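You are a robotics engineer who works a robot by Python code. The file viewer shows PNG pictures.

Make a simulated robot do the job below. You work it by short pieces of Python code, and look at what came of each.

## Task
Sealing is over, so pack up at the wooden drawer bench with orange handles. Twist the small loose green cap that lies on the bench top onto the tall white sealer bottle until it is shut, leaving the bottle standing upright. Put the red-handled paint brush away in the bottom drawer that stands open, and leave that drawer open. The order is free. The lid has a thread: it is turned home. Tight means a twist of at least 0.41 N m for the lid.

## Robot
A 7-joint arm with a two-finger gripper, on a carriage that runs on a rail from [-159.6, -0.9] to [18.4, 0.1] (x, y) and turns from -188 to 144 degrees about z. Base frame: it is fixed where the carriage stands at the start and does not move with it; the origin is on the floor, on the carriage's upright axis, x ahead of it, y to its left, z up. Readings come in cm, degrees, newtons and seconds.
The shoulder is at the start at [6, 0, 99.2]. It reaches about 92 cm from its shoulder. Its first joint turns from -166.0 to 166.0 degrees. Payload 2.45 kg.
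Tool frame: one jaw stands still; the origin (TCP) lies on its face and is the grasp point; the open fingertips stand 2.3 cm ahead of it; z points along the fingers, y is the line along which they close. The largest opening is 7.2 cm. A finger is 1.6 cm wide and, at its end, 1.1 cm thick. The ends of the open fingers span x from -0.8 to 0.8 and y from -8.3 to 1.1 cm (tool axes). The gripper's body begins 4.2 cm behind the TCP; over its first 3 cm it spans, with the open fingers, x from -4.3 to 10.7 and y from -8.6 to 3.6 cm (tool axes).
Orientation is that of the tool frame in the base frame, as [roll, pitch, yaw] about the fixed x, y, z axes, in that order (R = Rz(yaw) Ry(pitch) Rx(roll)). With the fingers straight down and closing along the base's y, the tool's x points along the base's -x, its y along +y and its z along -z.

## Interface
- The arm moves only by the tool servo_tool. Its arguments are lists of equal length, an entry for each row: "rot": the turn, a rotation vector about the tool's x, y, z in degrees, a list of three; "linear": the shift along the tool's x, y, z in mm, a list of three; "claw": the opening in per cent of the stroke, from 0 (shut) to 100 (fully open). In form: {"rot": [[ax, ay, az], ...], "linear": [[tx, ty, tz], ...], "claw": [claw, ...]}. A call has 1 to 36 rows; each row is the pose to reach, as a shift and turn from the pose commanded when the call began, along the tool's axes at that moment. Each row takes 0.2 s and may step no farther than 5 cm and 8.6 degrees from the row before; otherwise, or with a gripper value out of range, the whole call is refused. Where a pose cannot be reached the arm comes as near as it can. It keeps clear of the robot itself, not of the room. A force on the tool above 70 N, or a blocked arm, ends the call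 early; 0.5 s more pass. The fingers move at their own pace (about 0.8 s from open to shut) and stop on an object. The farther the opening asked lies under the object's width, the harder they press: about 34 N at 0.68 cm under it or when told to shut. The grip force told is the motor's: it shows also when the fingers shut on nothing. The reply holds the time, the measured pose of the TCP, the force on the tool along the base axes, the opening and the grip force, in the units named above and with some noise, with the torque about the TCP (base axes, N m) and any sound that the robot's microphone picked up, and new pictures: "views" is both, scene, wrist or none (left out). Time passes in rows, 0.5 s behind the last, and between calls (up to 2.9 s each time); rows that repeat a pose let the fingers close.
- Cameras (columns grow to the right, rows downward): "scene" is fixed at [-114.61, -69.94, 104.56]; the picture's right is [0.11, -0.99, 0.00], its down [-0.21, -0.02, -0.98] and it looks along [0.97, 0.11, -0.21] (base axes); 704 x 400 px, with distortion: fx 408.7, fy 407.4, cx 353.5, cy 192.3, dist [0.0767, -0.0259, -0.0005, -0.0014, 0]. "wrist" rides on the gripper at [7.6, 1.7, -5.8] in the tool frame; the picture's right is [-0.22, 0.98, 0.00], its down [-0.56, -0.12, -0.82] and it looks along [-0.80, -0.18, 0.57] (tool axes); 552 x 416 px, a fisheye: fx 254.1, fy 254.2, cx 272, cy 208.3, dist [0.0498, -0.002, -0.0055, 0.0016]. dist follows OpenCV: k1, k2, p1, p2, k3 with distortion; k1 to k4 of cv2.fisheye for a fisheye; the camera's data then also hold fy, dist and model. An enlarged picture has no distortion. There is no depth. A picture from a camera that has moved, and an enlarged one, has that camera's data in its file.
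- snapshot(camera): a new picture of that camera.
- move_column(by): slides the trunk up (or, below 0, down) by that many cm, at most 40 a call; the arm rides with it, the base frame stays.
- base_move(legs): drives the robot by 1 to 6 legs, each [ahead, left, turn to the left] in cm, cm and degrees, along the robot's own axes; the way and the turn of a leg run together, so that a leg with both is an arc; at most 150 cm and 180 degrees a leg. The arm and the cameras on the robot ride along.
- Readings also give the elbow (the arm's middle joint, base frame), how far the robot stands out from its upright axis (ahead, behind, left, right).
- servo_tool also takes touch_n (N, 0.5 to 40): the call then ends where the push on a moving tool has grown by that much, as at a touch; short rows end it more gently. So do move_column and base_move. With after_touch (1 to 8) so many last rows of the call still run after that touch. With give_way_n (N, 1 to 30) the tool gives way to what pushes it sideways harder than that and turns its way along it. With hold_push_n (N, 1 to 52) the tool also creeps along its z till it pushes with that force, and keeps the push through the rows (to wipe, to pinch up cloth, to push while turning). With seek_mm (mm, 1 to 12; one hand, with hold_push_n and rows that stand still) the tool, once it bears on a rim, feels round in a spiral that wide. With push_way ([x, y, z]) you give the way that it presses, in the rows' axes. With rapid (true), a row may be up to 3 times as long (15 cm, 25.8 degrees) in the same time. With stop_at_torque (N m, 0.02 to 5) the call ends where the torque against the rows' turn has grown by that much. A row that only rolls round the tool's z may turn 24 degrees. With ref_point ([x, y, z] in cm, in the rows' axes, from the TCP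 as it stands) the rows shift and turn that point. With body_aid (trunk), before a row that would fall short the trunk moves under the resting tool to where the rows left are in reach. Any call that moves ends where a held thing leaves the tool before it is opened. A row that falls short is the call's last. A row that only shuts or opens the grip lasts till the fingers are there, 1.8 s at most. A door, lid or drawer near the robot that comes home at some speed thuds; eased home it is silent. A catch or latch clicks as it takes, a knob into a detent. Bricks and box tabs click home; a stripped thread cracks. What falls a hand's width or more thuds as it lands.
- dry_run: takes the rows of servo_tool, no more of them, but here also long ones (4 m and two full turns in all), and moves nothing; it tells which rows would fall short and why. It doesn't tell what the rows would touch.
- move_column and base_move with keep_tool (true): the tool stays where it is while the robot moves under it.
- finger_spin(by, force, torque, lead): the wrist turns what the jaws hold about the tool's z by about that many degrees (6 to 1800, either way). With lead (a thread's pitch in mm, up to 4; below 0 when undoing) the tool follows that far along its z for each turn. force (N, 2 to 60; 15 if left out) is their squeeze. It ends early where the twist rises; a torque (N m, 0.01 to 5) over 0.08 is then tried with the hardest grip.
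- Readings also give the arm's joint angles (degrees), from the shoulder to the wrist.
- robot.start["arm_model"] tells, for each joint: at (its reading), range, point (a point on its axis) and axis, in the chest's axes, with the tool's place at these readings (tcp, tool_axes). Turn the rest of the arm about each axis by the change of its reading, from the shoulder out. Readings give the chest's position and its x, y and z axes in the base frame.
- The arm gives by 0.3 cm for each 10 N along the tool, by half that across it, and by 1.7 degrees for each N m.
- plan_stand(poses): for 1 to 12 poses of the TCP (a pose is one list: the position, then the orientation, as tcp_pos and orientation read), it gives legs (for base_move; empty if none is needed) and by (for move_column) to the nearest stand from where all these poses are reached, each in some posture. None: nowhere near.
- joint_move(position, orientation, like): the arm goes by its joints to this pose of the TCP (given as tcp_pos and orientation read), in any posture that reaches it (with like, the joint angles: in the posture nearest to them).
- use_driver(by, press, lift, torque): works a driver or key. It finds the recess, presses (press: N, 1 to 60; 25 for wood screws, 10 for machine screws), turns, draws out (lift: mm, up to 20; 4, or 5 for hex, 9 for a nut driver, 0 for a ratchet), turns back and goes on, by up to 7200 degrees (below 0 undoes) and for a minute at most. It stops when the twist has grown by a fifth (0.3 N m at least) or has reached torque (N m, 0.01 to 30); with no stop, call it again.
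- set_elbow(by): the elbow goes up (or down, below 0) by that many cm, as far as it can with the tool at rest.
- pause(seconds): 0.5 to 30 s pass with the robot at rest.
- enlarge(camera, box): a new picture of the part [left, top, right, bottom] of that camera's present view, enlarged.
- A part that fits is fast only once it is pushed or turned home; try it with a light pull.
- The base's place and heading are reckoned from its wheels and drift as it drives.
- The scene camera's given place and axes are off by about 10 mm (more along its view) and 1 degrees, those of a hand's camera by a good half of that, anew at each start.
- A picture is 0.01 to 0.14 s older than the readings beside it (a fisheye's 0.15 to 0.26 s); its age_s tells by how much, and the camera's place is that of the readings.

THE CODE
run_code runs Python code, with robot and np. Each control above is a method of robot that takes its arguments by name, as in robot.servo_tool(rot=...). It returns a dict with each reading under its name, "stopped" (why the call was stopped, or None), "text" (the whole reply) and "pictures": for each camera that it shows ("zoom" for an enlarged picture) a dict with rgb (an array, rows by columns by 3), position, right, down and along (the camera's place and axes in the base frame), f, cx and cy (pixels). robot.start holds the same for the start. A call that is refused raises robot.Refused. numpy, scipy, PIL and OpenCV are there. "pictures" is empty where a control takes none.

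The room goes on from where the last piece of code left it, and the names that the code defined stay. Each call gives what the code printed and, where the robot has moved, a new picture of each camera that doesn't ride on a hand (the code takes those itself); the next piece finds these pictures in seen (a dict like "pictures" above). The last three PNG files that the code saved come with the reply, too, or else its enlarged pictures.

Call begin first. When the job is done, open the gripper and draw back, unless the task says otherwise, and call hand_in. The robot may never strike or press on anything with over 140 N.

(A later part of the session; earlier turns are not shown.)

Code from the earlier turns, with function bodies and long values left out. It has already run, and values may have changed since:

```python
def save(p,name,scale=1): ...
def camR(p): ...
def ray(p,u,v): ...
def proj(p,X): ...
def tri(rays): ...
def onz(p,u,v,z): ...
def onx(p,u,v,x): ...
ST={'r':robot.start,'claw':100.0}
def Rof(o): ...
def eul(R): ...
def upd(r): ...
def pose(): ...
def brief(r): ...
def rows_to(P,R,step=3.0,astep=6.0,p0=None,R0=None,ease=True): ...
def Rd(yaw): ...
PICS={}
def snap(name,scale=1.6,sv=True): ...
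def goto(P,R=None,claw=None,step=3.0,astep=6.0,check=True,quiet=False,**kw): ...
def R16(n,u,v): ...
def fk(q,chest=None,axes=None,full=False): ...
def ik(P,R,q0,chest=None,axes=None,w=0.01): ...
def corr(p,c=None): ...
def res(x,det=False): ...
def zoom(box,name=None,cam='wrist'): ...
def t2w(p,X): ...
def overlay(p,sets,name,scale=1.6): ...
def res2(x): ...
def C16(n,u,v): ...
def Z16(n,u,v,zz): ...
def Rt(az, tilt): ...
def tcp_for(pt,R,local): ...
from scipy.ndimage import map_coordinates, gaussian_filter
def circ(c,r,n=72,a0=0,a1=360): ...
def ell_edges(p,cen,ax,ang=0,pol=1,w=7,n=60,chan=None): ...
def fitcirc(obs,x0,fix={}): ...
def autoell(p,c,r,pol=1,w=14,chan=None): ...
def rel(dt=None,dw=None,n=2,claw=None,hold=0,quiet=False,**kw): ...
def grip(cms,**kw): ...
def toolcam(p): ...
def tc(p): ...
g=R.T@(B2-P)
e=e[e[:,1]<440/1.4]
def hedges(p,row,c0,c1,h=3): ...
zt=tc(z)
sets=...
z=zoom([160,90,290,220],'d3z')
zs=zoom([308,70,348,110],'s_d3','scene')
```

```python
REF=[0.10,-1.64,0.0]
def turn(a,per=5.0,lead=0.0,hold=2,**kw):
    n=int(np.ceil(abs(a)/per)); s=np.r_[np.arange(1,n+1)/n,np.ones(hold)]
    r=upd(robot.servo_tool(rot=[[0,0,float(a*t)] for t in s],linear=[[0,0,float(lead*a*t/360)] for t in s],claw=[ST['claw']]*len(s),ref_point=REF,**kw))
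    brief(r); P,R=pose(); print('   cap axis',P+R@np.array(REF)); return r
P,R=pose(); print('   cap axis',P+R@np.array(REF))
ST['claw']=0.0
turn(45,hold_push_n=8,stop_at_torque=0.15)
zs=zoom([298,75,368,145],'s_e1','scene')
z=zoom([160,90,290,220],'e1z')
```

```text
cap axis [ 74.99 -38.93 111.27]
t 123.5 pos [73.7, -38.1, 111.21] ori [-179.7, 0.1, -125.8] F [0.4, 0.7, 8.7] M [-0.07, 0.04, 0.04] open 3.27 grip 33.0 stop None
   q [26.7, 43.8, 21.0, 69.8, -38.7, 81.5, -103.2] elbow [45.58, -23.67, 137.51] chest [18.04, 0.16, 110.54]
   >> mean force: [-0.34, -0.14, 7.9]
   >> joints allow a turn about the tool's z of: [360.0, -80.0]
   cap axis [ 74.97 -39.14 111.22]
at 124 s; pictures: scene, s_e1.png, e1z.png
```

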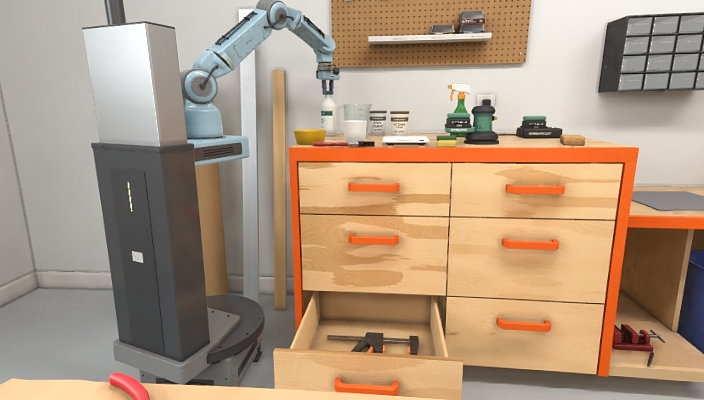

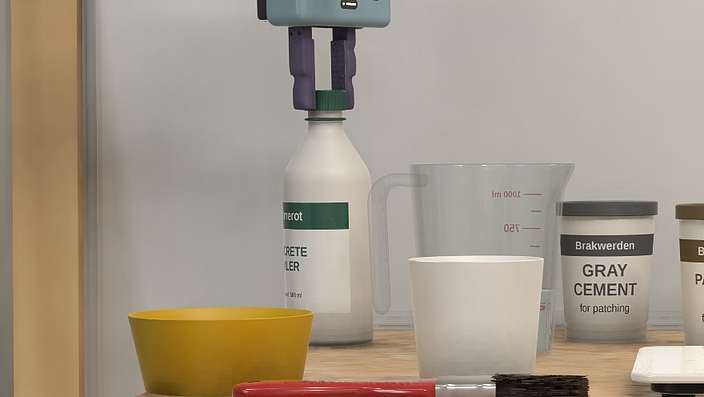

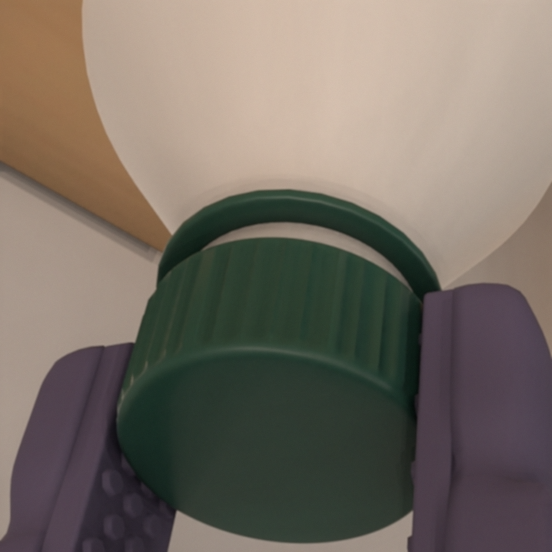

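```python
def label(zs):
    gq=zs['rgb'][206:226].astype(float).mean(0); m=(gq[:,1]-gq[:,0]>15)&(gq[:,0]<110); idx=np.where(m[275:385])[0]+275
    return (idx.min(),idx.max()) if len(idx) else None
print(label(PICS['s_e1']))
for k in range(2):
    r=turn(60,hold_push_n=14,stop_at_torque=0.15)
    zs=zoom([298,75,368,145],'s_e2','scene'); print('label',label(zs))
    if r['stopped']: break
z=zoom([160,90,290,220],'e2z')
```

```text
(np.int64(290), np.int64(347))
t 126.5 pos [75.28, -37.27, 111.15] ori [179.9, 0.3, 174.4] F [1.9, 1.5, 13.6] M [0.16, 0.07, 0.06] open 3.27 grip 33.6 stop None
   q [18.4, 44.2, 7.7, 66.6, -29.1, 82.2, -48.9] elbow [48.13, -20.67, 137.05] chest [18.03, 0.18, 110.54]
   >> mean force: [0.92, 0.34, 13.77]
   >> joints allow a turn about the tool's z of: [310.0, -140.0]
   cap axis [ 75.02 -38.89 111.15]
label (np.int64(290), np.int64(346))
t 129.5 pos [76.53, -38.47, 110.98] ori [179.7, -0.1, 114.3] F [2.4, -1.4, 12.8] M [0.14, -0.11, 0.03] open 3.27 grip 33.2 stop None
   q [11.6, 47.0, -6.5, 61.0, -19.6, 85.6, 3.2] elbow [51.11, -19.16, 135.4] chest [17.95, 0.12, 110.56]
   >> mean force: [0.61, -0.53, 13.45]
   >> joints allow a turn about the tool's z of: [250.0, -190.0]
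   cap axis [ 74.99 -39.05 110.97]
label (np.int64(290), np.int64(344))
at 130 s; pictures: scene, s_e2.png, e2z.png
```

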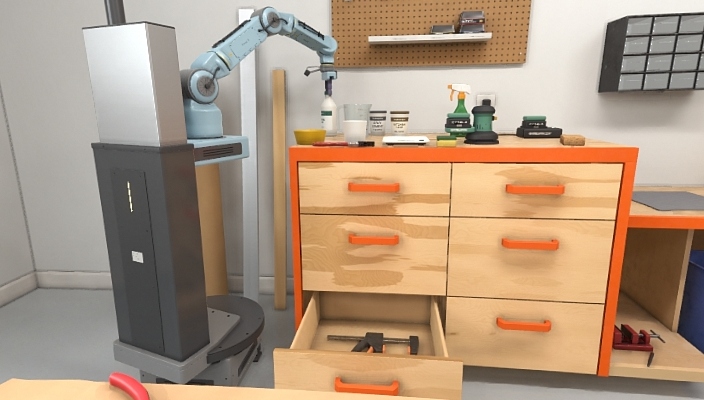

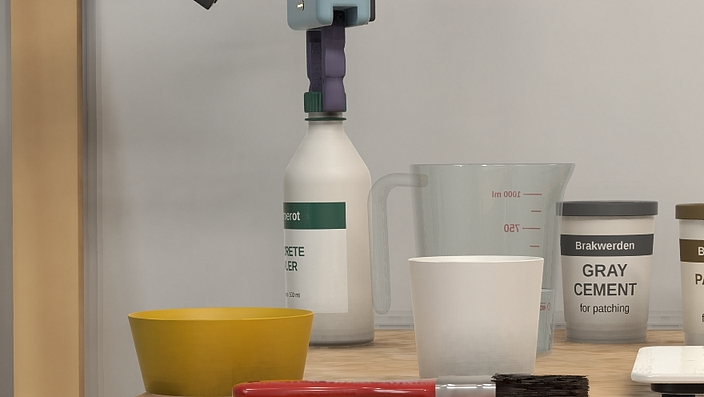

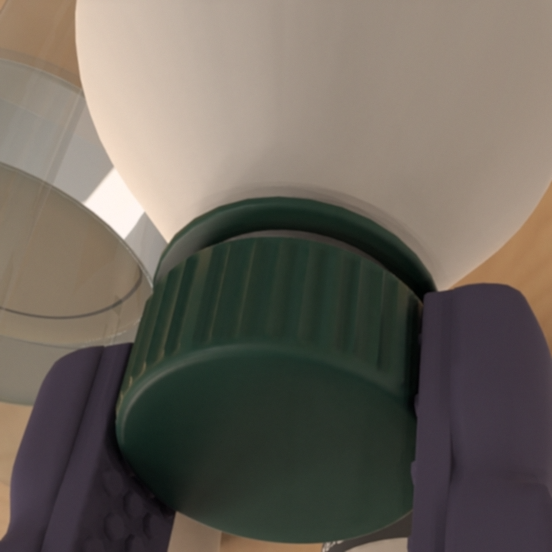

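```python
r=turn(50,hold_push_n=14,stop_at_torque=0.15)
zs=zoom([298,75,368,145],'s_e3','scene'); print('label',label(zs))
def unload(target=1.0):
    for i in range(6):
        r=upd(robot.pause(seconds=0.5)); F=r['mean force']
        if F[2]<target+1.2: break
        rel(dt=[0,0,-min(0.5,(F[2]-target)*0.028)],n=2,hold=1,quiet=True)
    print('unloaded',r['tcp_pos'],F,r['moment'])
def regrip(back,dz=0.0,gap=0.45):
    global REF
    unload()
    grip([3.0,3.4,3.8,4.2,4.2])
    rel(dt=[0,gap,0],n=2,hold=1,quiet=True)
    old=REF; REF=[old[0],old[1]-gap,0]
    turn(-back,per=8,hold=2)
    REF=old
if not r['stopped']:
    regrip(205)
    z=zoom([160,90,290,220],'e4z')
    zs=zoom([308,70,348,110],'s_e4','scene')
```

```text
t 132.1 pos [76.49, -39.82, 110.99] ori [179.5, -0.1, 64.3] F [0.5, -1.2, 13.6] M [0.07, -0.11, 0.06] open 3.27 grip 32.8 stop None
   q [7.4, 49.1, -18.6, 58.7, -10.8, 87.8, 46.0] elbow [52.37, -18.19, 134.49] chest [17.94, 0.11, 110.57]
   >> mean force: [-0.81, -0.89, 13.6]
   >> joints allow a turn about the tool's z of: [190.0, -240.0]
   cap axis [ 75.06 -39.02 110.98]
label (np.int64(290), np.int64(344))
unloaded [76.44, -39.93, 110.88] [0.46, -0.2, 0.2] [-0.06, -0.2, -0.03]
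t 140.0 pos [76.52, -39.88, 110.94] ori [180.0, -0.3, 64.2] F [1.1, 0.8, 0.0] M [-0.04, -0.02, -0.02] open 4.2 grip 0.1 stop None
   q [7.3, 49.5, -18.8, 58.0, -11.3, 88.9, 45.8] elbow [52.42, -18.25, 134.13] chest [18.04, 0.14, 110.67]
   >> mean force: [-0.05, -0.07, -0.01]
   >> joints allow a turn about the tool's z of: [190.0, -240.0]
t 146.4 pos [73.13, -38.9, 110.97] ori [-179.9, 0.0, -90.8] F [-0.7, -0.1, 0.1] M [0.04, -0.02, -0.01] open 4.2 grip 0.0 stop None
   q [30.2, 44.5, 25.5, 70.1, -42.3, 82.1, -137.3] elbow [44.78, -24.64, 137.12] chest [18.04, 0.15, 110.67]
   >> mean force: [0.48, 0.4, 0.27]
   >> joints allow a turn about the tool's z of: [360.0, -40.0]
   cap axis [ 75.22 -39.03 110.97]
at 146 s; pictures: scene, s_e3.png, e4z.png, s_e4.png
```

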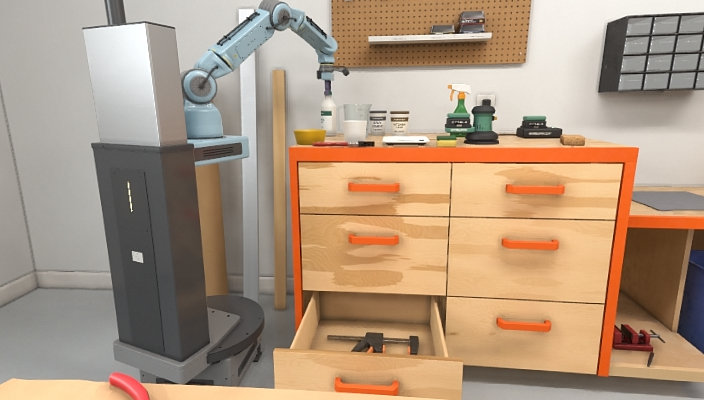

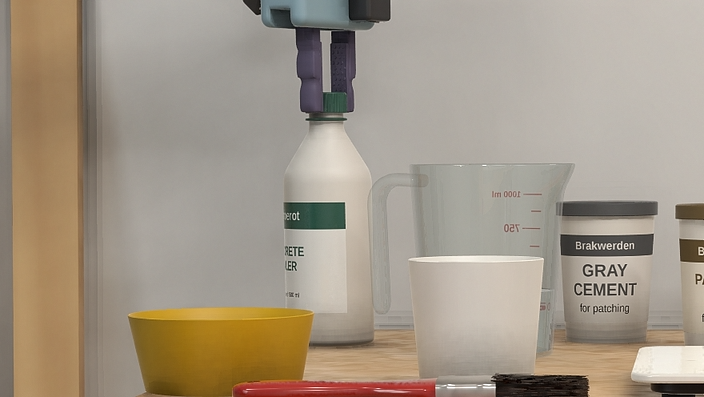

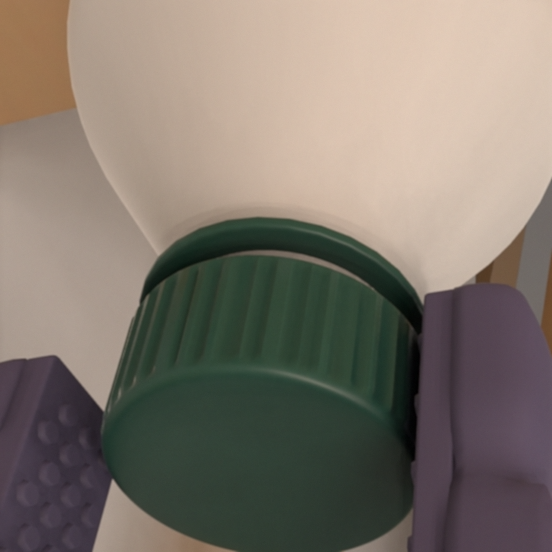

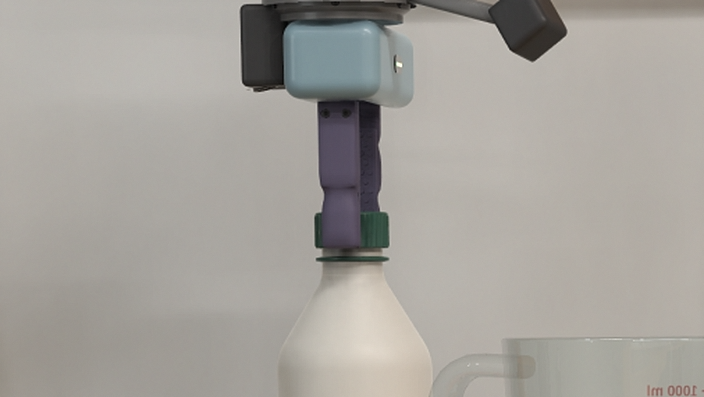

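```python
def capfit(p,guess):
    zt=tc(p); c=corr(zt); gq=gaussian_filter(p['rgb'].astype(float)@np.array([1,-1,0.]),1.0)
    gl=gaussian_filter(p['rgb'].astype(float).mean(2),1.0)
    x=np.array(guess,float)
    for w in (16,6):
        cc=proj(c,circ(x,1.68,40,-55,55)); cen=proj(c,x); pts=[]
        tt=np.gradient(cc,axis=0)
        for q,t in zip(cc,tt):
            nn=np.array([t[1],-t[0]]); nn/=np.linalg.norm(nn); nn*=np.sign(nn@(q-cen))
            ss=np.arange(-w,w+.01,.25); pp=q+ss[:,None]*nn; v=map_coordinates(gq,[pp[:,1],pp[:,0]],order=1); pts.append(pp[np.argmax(np.gradient(v))])
        pts=np.array(pts); xx,err=fitcirc([(zt,pts)],list(x)+[1.68],{3:1.68}); x=xx[:3]
    return x,err,pts
z=zoom([150,100,290,240],'e5z')
x,err,pts=capfit(z,[0.0,-1.8,2.32]); print(x,err)
print(capfit(PICS['d3z'],[0.08,-1.63,2.46])[:2])
c=corr(tc(z))
overlay(z,[(pts,'red'),(proj(c,circ(x-[0,0,1.5],1.65)),'cyan')],'o.png',1.4)
```

```text
[ 0.12 -1.74  2.17] 0.6683134565757725
(array([ 0.18, -1.56,  2.31]), 0.46637194117138303)
at 146 s; pictures: e5z.png, o.png
```

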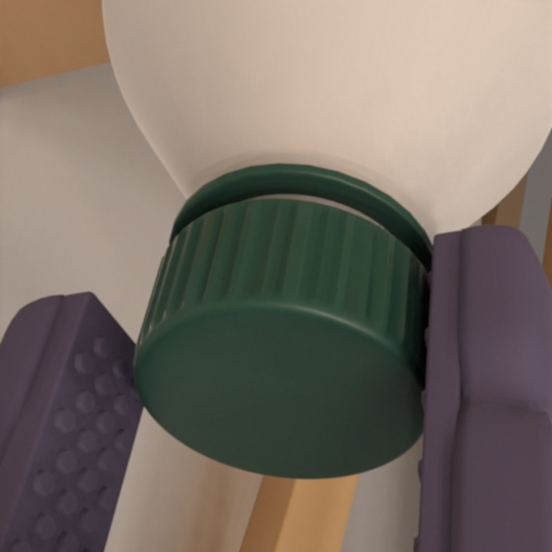

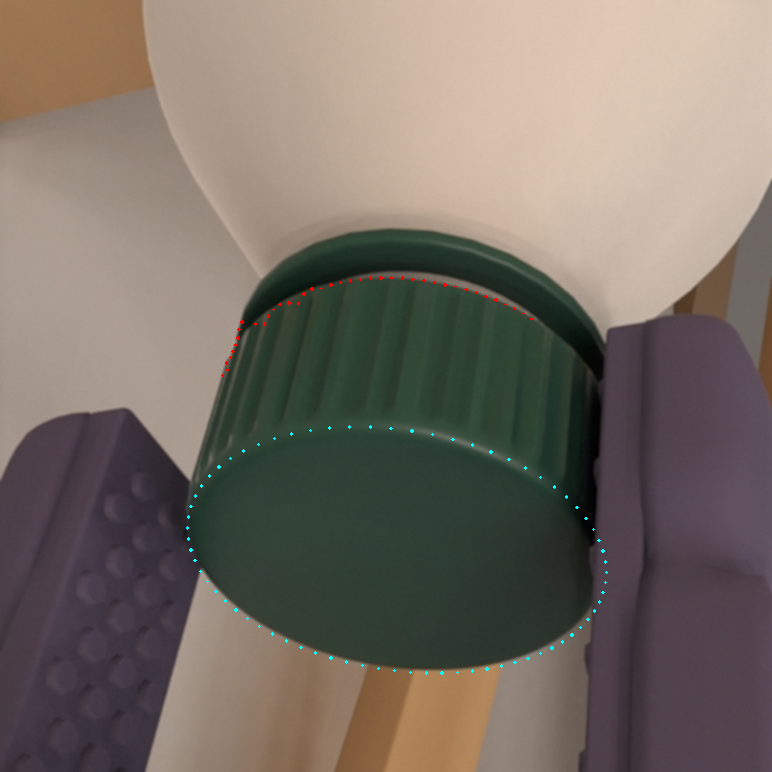

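```python
rel(dt=[0,-0.15,-0.13],n=2,hold=2,quiet=True)
grip([3.7,3.4,3.1,2.7,2.3,0,0])
z=zoom([150,100,290,240],'e6z'); print(capfit(z,[0.1,-1.6,2.32])[:2])
REF=[0.04,-1.64,0]
for k in range(3):
    r=turn(40,per=4,hold_push_n=20,stop_at_torque=0.15)
    zs=zoom([298,75,368,145],'s_e6','scene'); lb=label(zs); print('label',lb)
    if r['stopped'] or lb[1]<335 or r['moment'][2]>0.15: break
z=zoom([150,100,290,240],'e7z')
```

```text
t 149.5 pos [73.12, -38.85, 111.11] ori [-179.9, 0.0, -91.0] F [-0.4, 0.3, -0.3] M [-0.01, -0.03, 0.02] open 3.25 grip 31.6 stop None
   q [30.0, 44.6, 25.5, 69.7, -42.4, 82.5, -137.3] elbow [44.66, -24.52, 136.89] chest [18.04, 0.14, 110.67]
   >> mean force: [0.33, 0.06, 0.17]
   >> joints allow a turn about the tool's z of: [360.0, -40.0]
(array([ 0.07, -1.58,  2.41]), 0.49545927911311216)
t 152.7 pos [73.55, -37.84, 111.01] ori [-179.5, 0.1, -130.6] F [1.3, 0.7, 19.0] M [-0.07, -0.13, 0.11] open 3.25 grip 31.4 stop None
   q [25.0, 43.1, 17.4, 70.7, -35.5, 79.8, -99.4] elbow [46.09, -22.73, 137.73] chest [18.01, 0.04, 110.56]
   >> mean force: [1.19, -0.18, 20.09]
   >> joints allow a turn about the tool's z of: [360.0, -80.0]
   cap axis [ 74.77 -38.94 111.02]
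label (np.int64(292), np.int64(342))
t 156.9 pos [74.46, -37.35, 110.93] ori [-179.4, 0.5, -170.6] F [-2.6, 1.4, 18.2] M [-0.2, 0.09, 0.11] open 3.25 grip 31.6 stop None
   q [19.2, 43.1, 8.3, 69.2, -29.1, 80.0, -62.9] elbow [47.53, -20.93, 137.73] chest [17.98, 0.05, 110.56]
   >> mean force: [-1.1, 0.59, 20.45]
   >> joints allow a turn about the tool's z of: [330.0, -120.0]
   cap axis [ 74.69 -38.97 110.95]
label (np.int64(287), np.int64(314))
at 157 s; pictures: scene, e6z.png, s_e6.png, e7z.png
```

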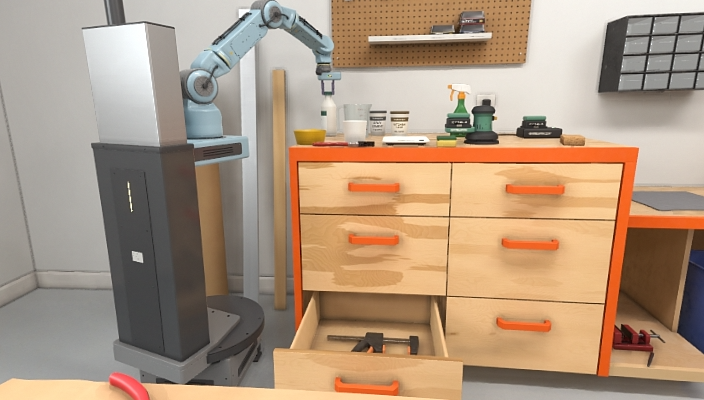

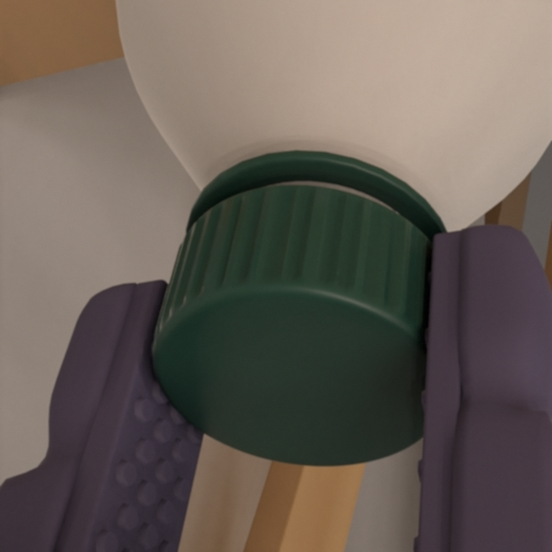

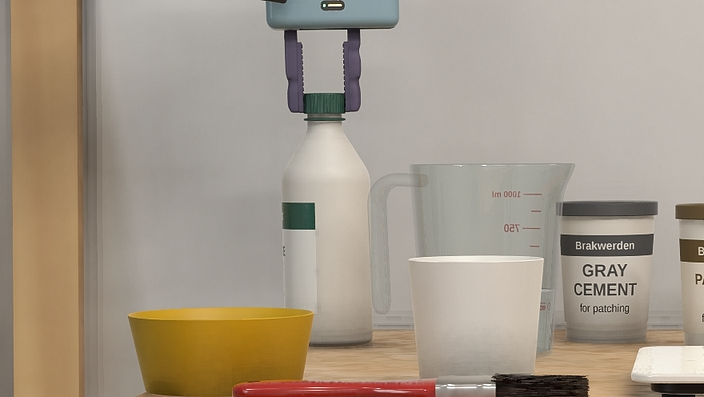

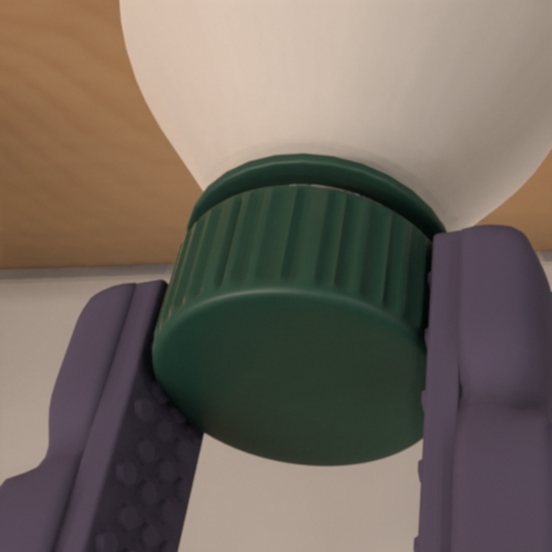

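```python
def wrench(n=4):
    Fs=[];Ms=[]
    for _ in range(n):
        r=upd(robot.pause(seconds=0.5)); Fs.append(r['mean force']); Ms.append(r['moment'])
    F=np.mean(Fs,0); M=np.mean(Ms,0); P,R=pose(); rc=R@np.array(REF)/100
    Mc=M-np.cross(rc,F); h=(P[2]-90)/100
    cop=np.array([(-h*F[0]-Mc[1]),(Mc[0]-h*F[1])])/max(F[2]+3.5,1)*100
    print('F',F,'M about cap axis',np.round(Mc,3).tolist(),'Mz seq',[m[2] for m in Ms],'cop',cop)
    return F,Mc,cop
wrench()
r=upd(robot.servo_tool(rot=[[0,0,0]]*8,linear=[[0,0,0]]*8,claw=[0]*8,hold_push_n=38)); brief(r)
wrench()
z=zoom([150,100,290,240],'e8z'); print(capfit(z,[0.1,-1.6,2.32])[:2])
r=turn(8,per=1.5,hold=0,hold_push_n=38,stop_at_torque=0.4)
wrench()
zs=zoom([298,75,368,145],'s_e9','scene'); print('label',label(zs))
z=zoom([150,100,290,240],'e9z'); print(capfit(z,[0.1,-1.6,2.32])[:2])
```

```text
F [-1.41  0.33 19.12] M about cap axis [0.191, 0.114, 0.017] Mz seq [0.06, 0.01, -0.03, -0.06] cop [0.8  0.54]
t 160.8 pos [74.48, -37.33, 110.88] ori [-178.8, 0.7, -171.1] F [-2.8, 1.4, 37.7] M [-0.35, 0.1, -0.04] open 3.25 grip 31.2 stop None
   q [19.1, 43.0, 8.1, 69.6, -28.8, 78.8, -61.9] elbow [47.55, -20.73, 137.56] chest [17.85, 0.24, 110.51]
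   >> mean force: [-2.08, 0.71, 35.22]
   >> joints allow a turn about the tool's z of: [330.0, -120.0]
F [-1.91  0.87 37.29] M about cap axis [0.229, 0.181, -0.003] Mz seq [-0.03, -0.05, -0.03, -0.02] cop [0.53 0.12]
(array([ 0.15, -1.54,  2.27]), 0.3572362255425019)
t 165.7 pos [74.73, -37.34, 110.92] ori [-178.5, 0.8, -178.2] F [-2.0, 1.1, 38.0] M [-0.38, 0.12, 0.33] open 3.25 grip 31.6 stop None
   q [17.9, 43.1, 6.3, 69.4, -27.7, 78.5, -55.2] elbow [48.24, -20.21, 137.89] chest [17.85, 0.25, 110.51]
   >> joints allow a turn about the tool's z of: [320.0, -130.0]
   cap axis [ 74.74 -38.98 110.96]
F [-0.11  0.84 38.16] M about cap axis [0.249, 0.016, 0.194] Mz seq [0.29, 0.21, 0.14, 0.13] cop [0.02 0.18]
label (np.int64(287), np.int64(312))
(array([ 0.22, -1.52,  2.18]), 0.39747135714829207)
at 168 s; pictures: scene, e8z.png, s_e9.png, e9z.png
```

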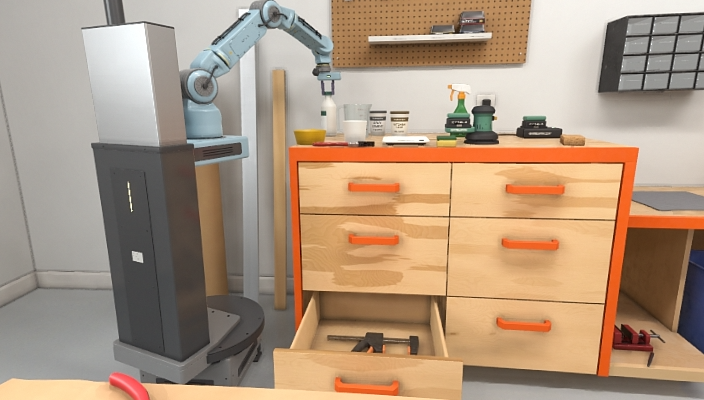

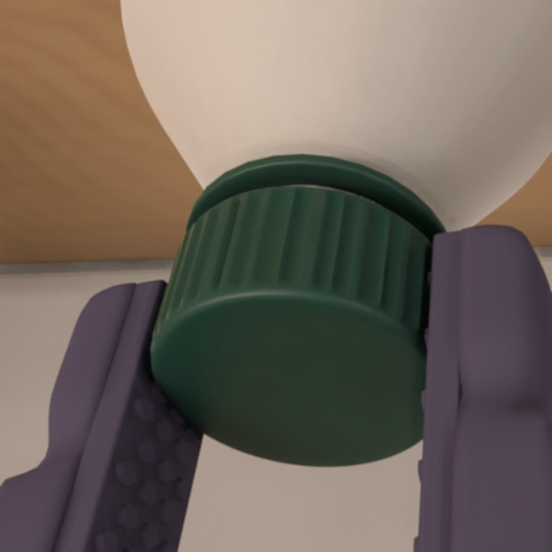

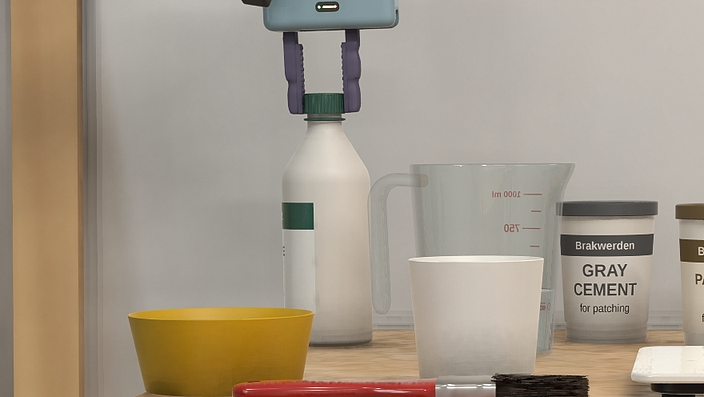

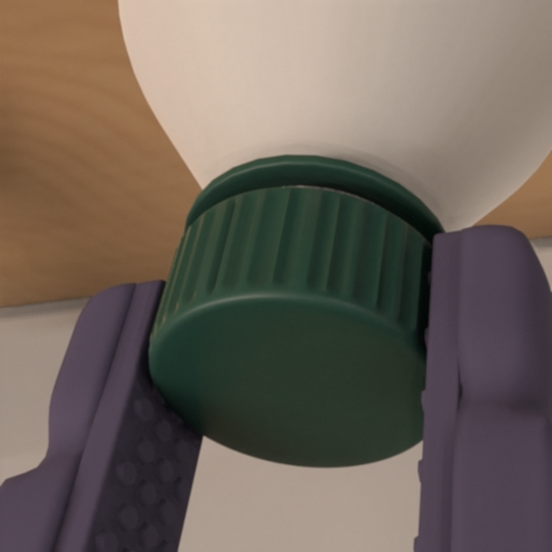

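```python
r=upd(robot.servo_tool(rot=[[0,0,0]]*6,linear=[[0,0,0]]*6,claw=[0]*6,hold_push_n=46)); brief(r)
wrench(2)
zs=zoom([305,85,345,125],'s_f0','scene')
r=turn(14,per=1.5,hold=0,hold_push_n=46,stop_at_torque=0.5)
wrench(3)
zs=zoom([305,85,345,125],'s_f1','scene')
z=zoom([150,100,290,240],'f1z'); print(capfit(z,[0.1,-1.6,2.32])[:2])
zs=zoom([298,75,368,145],None,'scene'); print('label',label(zs))
```

```text
t 169.1 pos [74.68, -37.34, 110.75] ori [-178.4, 1.1, -178.8] F [0.4, 2.0, 43.3] M [-0.46, 0.0, 0.03] open 3.25 grip 31.3 stop None
   q [17.8, 43.0, 6.2, 69.7, -27.4, 77.8, -54.5] elbow [47.68, -20.42, 137.96] chest [17.84, 0.26, 110.51]
   >> mean force: [0.37, 1.23, 44.26]
   >> joints allow a turn about the tool's z of: [320.0, -130.0]
F [ 0.48  1.06 44.47] M about cap axis [0.285, 0.003, 0.007] Mz seq [0.03, 0.0] cop [-0.22  0.13]
t 173.8 pos [75.07, -37.42, 110.03] ori [-178.5, 1.0, 167.9] F [0.6, -0.6, 43.1] M [-0.52, 0.19, 0.32] open 3.28 grip 32.5 stop None
   q [15.7, 44.0, 2.8, 69.1, -25.1, 77.3, -42.0] elbow [49.06, -19.99, 137.15] chest [17.85, 0.25, 110.51]
   >> joints allow a turn about the tool's z of: [300.0, -150.0]
   cap axis [ 74.69 -39.01 110.07]
F [ 0.5  -0.58 43.29] M about cap axis [0.189, 0.029, 0.196] Mz seq [0.22, 0.19, 0.21] cop [-0.27  0.65]
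(array([ 0.99, -0.94,  0.88]), 1.3429547181784187)
label (np.int64(287), np.int64(311))
at 175 s; pictures: scene, s_f0.png, s_f1.png, f1z.png
```

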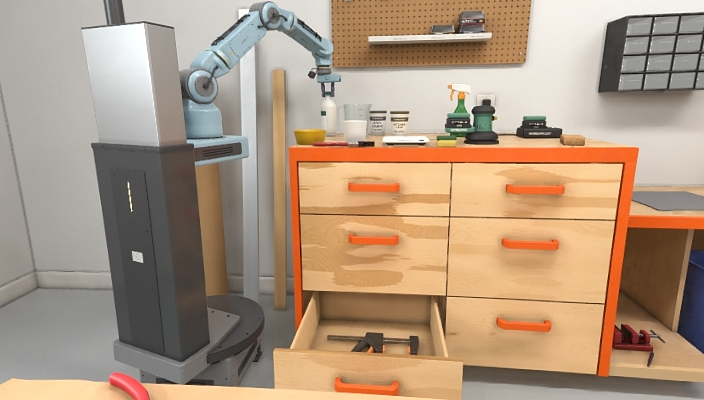

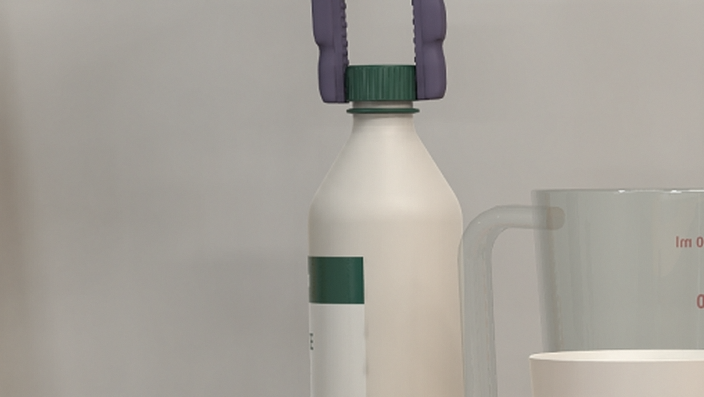

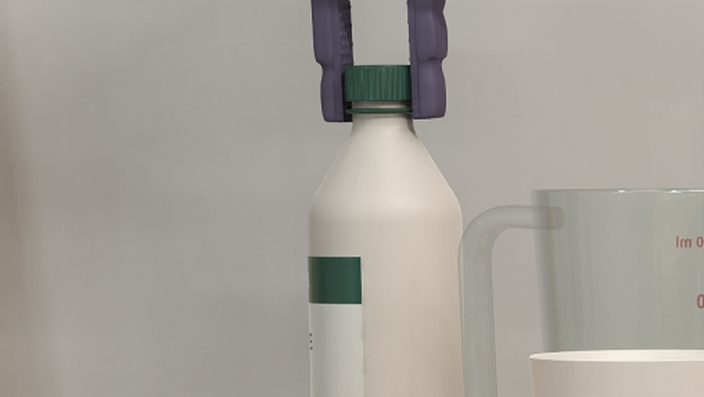

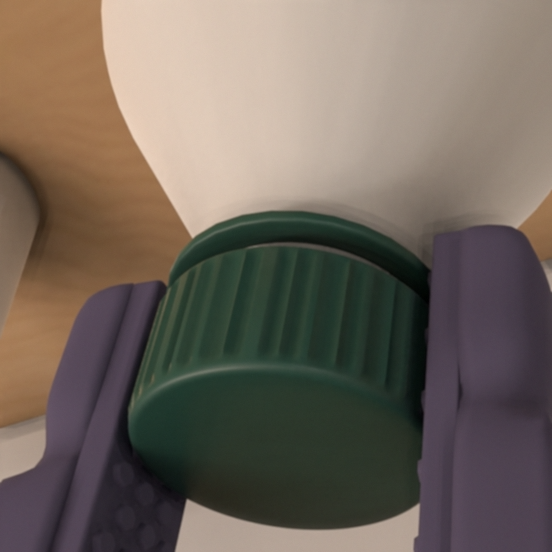

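```python
unload(); unload()
grip([3.0,3.4,3.8,4.3,4.3])
rel(dt=[0,0.45,0],n=2,hold=1,quiet=True)
AX=np.array([74.85,-39.0,111.05])
goto(tcp_for(AX,Rd(200),[0,-2.1,0]),Rd(200),step=1.0,astep=5)
rel(n=1,hold=2)
z=zoom([150,100,290,240],'g1z'); x,err,pts=capfit(z,[0.0,-2.1,2.4]); print(x,err)
overlay(z,[(pts,'red'),(proj(corr(tc(z)),circ(x-[0,0,1.5],1.65)),'cyan')],'g1z.png',1.4)
zs=zoom([305,85,345,125],'s_g1','scene')
```

```text
unloaded [75.13, -37.49, 109.98] [0.09, -0.35, 6.15] [-0.43, 0.01, -0.05]
unloaded [75.16, -37.5, 109.98] [-0.64, -1.08, 1.66] [-0.43, -0.01, -0.04]
t 187.0 pos [75.17, -37.42, 109.89] ori [179.9, -0.2, 167.0] F [-0.2, 0.8, -0.1] M [-0.05, 0.0, -0.02] open 4.32 grip 0.1 stop None
   q [16.1, 44.5, 3.0, 67.8, -25.1, 80.4, -43.1] elbow [49.36, -19.98, 136.94] chest [18.05, 0.03, 110.52]
   >> mean force: [0.02, 0.08, 0.49]
   >> joints allow a turn about the tool's z of: [300.0, -140.0]
t 190.1 pos [74.11, -36.95, 111.03] ori [-179.8, 0.2, -160.0] F [0.5, 0.1, 0.3] M [0.01, 0.04, 0.0] open 4.32 grip 0.0 stop None
   q [20.4, 42.2, 10.5, 71.0, -30.0, 79.5, -72.4] elbow [47.12, -21.14, 138.03] chest [18.05, 0.02, 110.52]
   >> joints allow a turn about the tool's z of: [340.0, -110.0]
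t 190.8 pos [74.12, -36.95, 111.04] ori [-179.8, 0.2, -160.0] F [0.7, -0.3, 0.2] M [0.06, 0.0, 0.0] open 4.32 grip 0.0 stop None
   q [20.4, 42.2, 10.4, 71.0, -30.0, 79.5, -72.4] elbow [47.12, -21.14, 138.03] chest [18.05, 0.02, 110.52]
   >> mean force: [0.06, 0.04, -0.01]
   >> joints allow a turn about the tool's z of: [340.0, -110.0]
[ 0.34 -2.    2.23] 0.535243332723577
at 191 s; pictures: scene, g1z.png, s_g1.png
```

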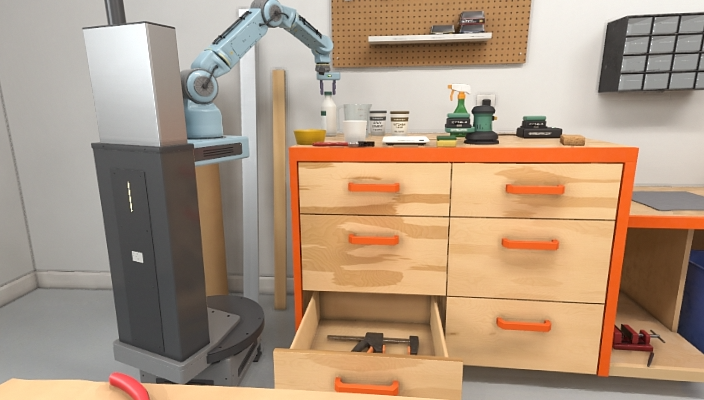

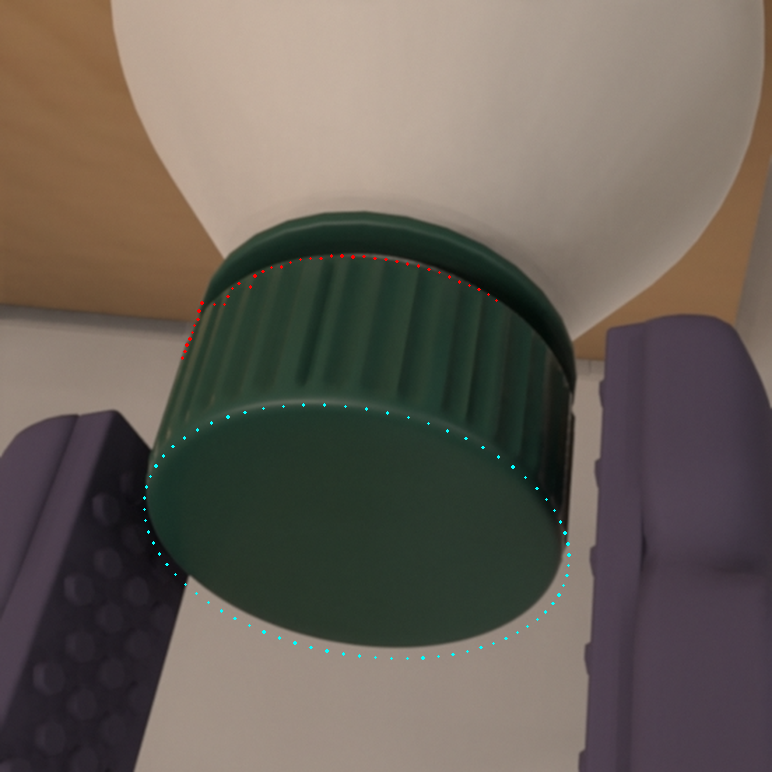

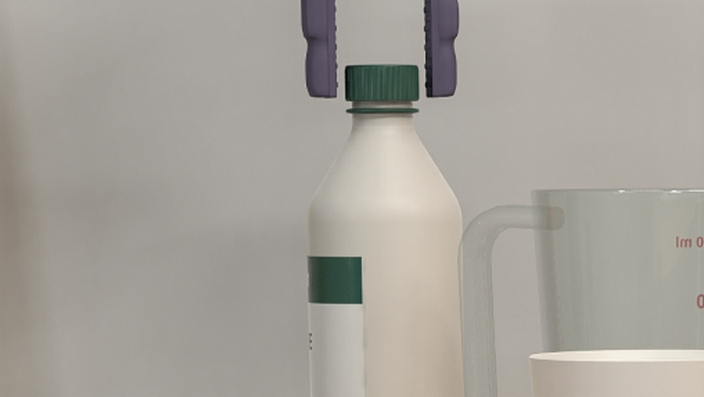

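```python
rel(dt=[0.05,-0.42,0.03],n=2,hold=2,quiet=True)
grip([3.7,3.4,3.1,2.7,2.3,0,0])
r=upd(robot.servo_tool(rot=[[0,0,0]]*10,linear=[[0,0,0]]*10,claw=[0]*10,hold_push_n=36)); brief(r)
wrench(2)
zs=zoom([305,85,345,125],'s_g2','scene'); z=zoom([150,100,290,240],'g2z')
r=turn(20,per=2,hold=0,hold_push_n=36,stop_at_torque=0.45)
wrench(2)
zs=zoom([305,85,345,125],'s_g3','scene'); z=zoom([150,100,290,240],'g3z')
def side(ns,name,crop=None,sc=1):
    ims=[PICS[n]['rgb'] if crop is None else PICS[n]['rgb'][crop[1]:crop[3],crop[0]:crop[2]] for n in ns]; save(np.hstack(ims),name,sc)
side(['s_g2','s_g3'],'o1.png',[290,40,480,320],2.5); side(['g2z','g3z'],'o2.png')
```

```text
t 193.7 pos [74.13, -37.34, 111.01] ori [-179.8, 0.2, -160.0] F [0.0, -0.8, 0.3] M [-0.02, -0.01, -0.01] open 3.26 grip 32.1 stop None
   q [20.6, 42.6, 10.4, 70.3, -30.2, 79.9, -72.8] elbow [47.02, -20.98, 138.26] chest [18.05, 0.02, 110.52]
   >> mean force: [0.14, -0.3, 0.11]
   >> joints allow a turn about the tool's z of: [340.0, -110.0]
t 196.1 pos [74.07, -37.35, 110.84] ori [-178.2, 0.7, -159.9] F [1.8, -2.0, 36.8] M [-0.4, -0.13, 0.09] open 3.26 grip 32.4 stop None
   q [20.5, 42.3, 10.3, 71.4, -29.8, 77.0, -71.4] elbow [46.83, -20.61, 138.17] chest [17.85, 0.2, 110.58]
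   >> mean force: [0.63, -1.34, 29.58]
   >> joints allow a turn about the tool's z of: [340.0, -110.0]
F [ 1.96 -1.59 35.74] M about cap axis [0.144, 0.039, 0.103] Mz seq [0.12, 0.13] cop [-1.14  1.21]
t 199.5 pos [74.53, -37.07, 110.85] ori [-178.6, 0.8, -179.4] F [-1.2, 0.3, 35.3] M [-0.45, 0.14, 0.29] open 3.26 grip 32.1 stop None
   q [17.4, 42.8, 5.5, 70.0, -26.9, 78.0, -54.2] elbow [48.14, -19.92, 137.81] chest [17.84, 0.22, 110.58]
   >> joints allow a turn about the tool's z of: [320.0, -130.0]
   cap axis [ 74.51 -38.71 110.89]
F [-0.93  0.35 35.89] M about cap axis [0.134, 0.081, 0.295] Mz seq [0.27, 0.29] cop [0.29 0.16]
at 200 s; pictures: scene, g3z.png, o1.png, o2.png
```

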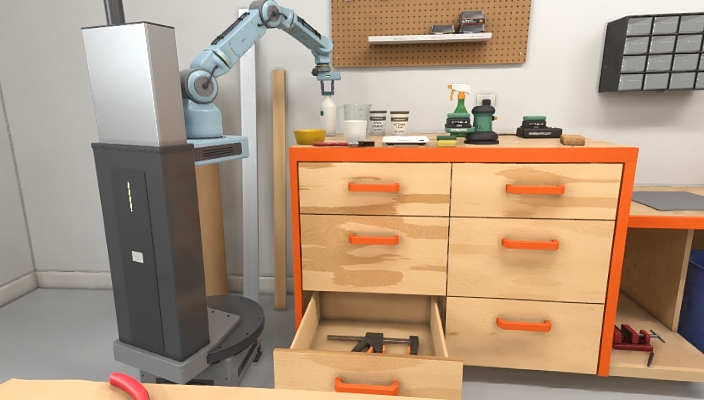

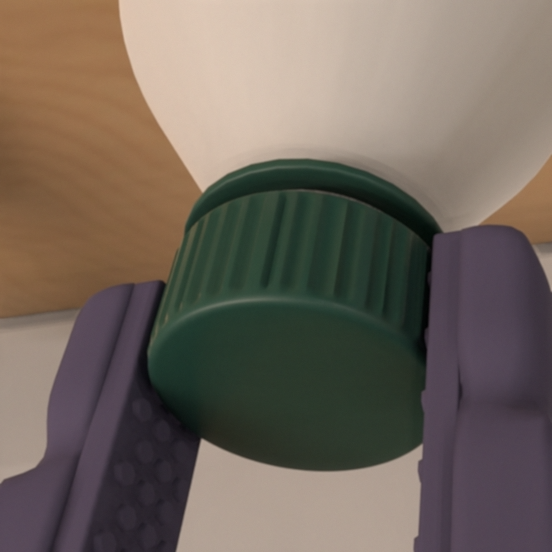

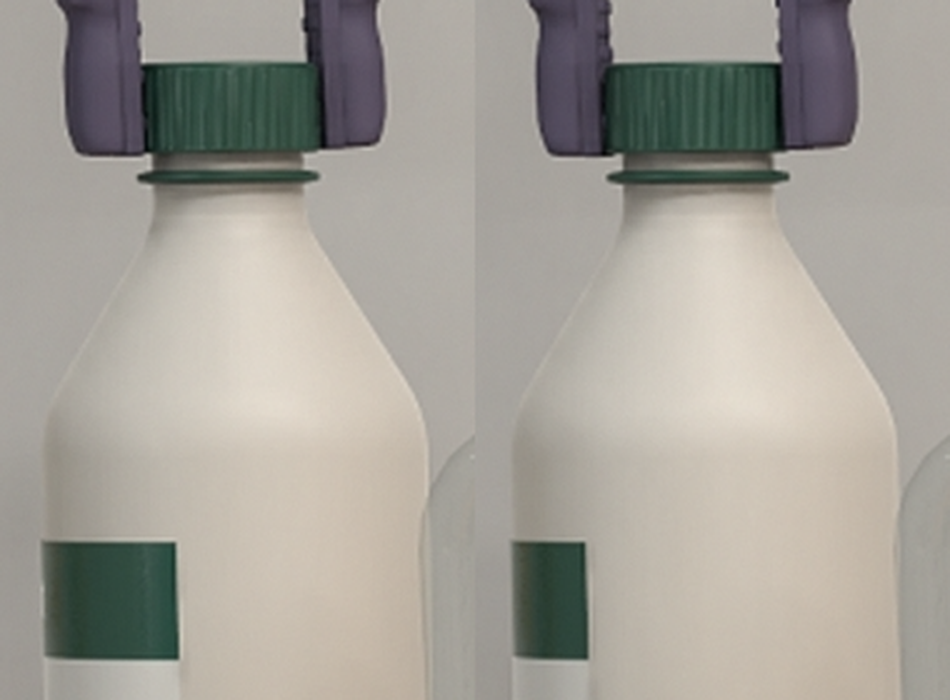

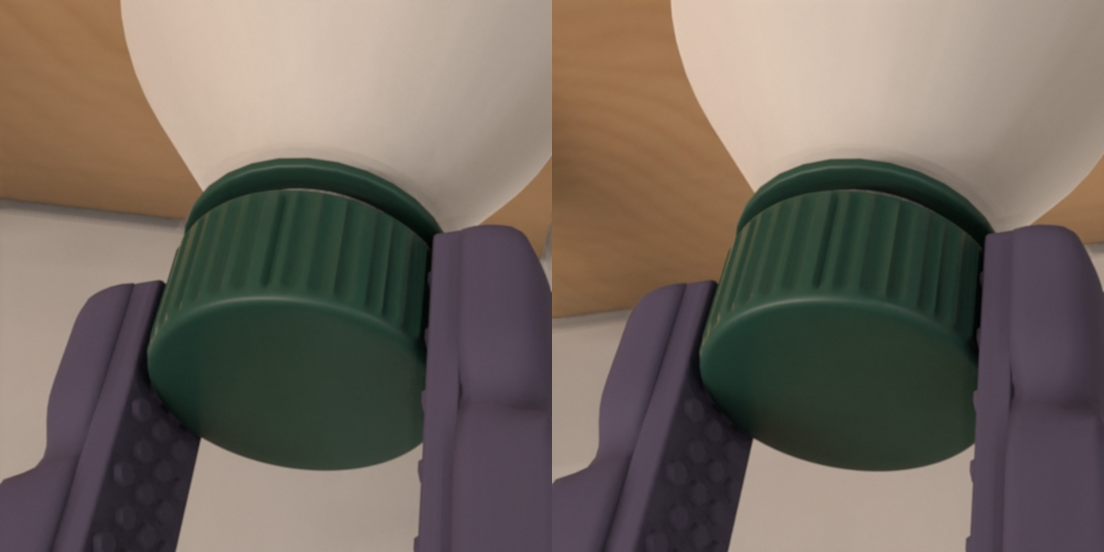

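```python
F,Mc,cop=wrench(2)
for i in range(4):
    if Mc[2]<0.06: break
    turn(-min(1.5,Mc[2]*6),per=1,hold=1,hold_push_n=41); F,Mc,cop=wrench(2)
zs=zoom([305,85,345,125],'s_h0','scene'); z=zoom([150,100,290,240],'h0z')
r=turn(16,per=4,hold=0,hold_push_n=41,stop_at_torque=0.36)
wrench(3)
zs=zoom([305,85,345,125],'s_h1','scene'); z=zoom([150,100,290,240],'h1z')
side(['s_h0','s_h1'],'o1.png',[290,40,480,320],2.5); side(['h0z','h1z'],'o2.png')
```

```text
F [-0.39  0.41 35.55] M about cap axis [0.103, 0.13, 0.237] Mz seq [0.23, 0.23] cop [-0.12  0.05]
t 202.3 pos [74.52, -37.07, 110.83] ori [-178.4, 1.1, -178.8] F [-0.7, 2.3, 41.0] M [-0.46, -0.02, -0.25] open 3.26 grip 32.1 stop None
   q [17.6, 42.7, 5.7, 70.2, -26.8, 77.5, -54.6] elbow [47.82, -19.94, 137.77] chest [17.81, 0.24, 110.59]
   >> joints allow a turn about the tool's z of: [320.0, -130.0]
   cap axis [ 74.51 -38.71 110.88]
F [-0.65  1.1  40.83] M about cap axis [0.195, 0.01, -0.164] Mz seq [-0.19, -0.16] cop [ 0.28 -0.08]
t 204.6 pos [75.02, -37.39, 110.83] ori [-178.4, 1.2, 173.7] F [1.1, 0.2, 4.8] M [-0.02, 0.04, 0.01] open 3.26 grip 31.3 stop stopped in row 3: the torque grew by the amount asked; the commanded pose is now the measured one
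   q [16.3, 42.8, 3.7, 69.6, -25.7, 77.9, -47.8] elbow [48.42, -19.59, 137.66] chest [18.1, 0.13, 110.49]
   >> joints allow a turn about the tool's z of: [310.0, -140.0]
   >> stopped in row 3: the torque grew by the amount asked; the commanded pose is now the measured one
   cap axis [ 74.8  -39.01 110.87]
F [ 0.61 -0.37  4.65] M about cap axis [0.069, -0.044, 0.023] Mz seq [0.04, -0.01, 0.07] cop [-1.03  1.8 ]
at 206 s; pictures: scene, h1z.png, o1.png, o2.png
```

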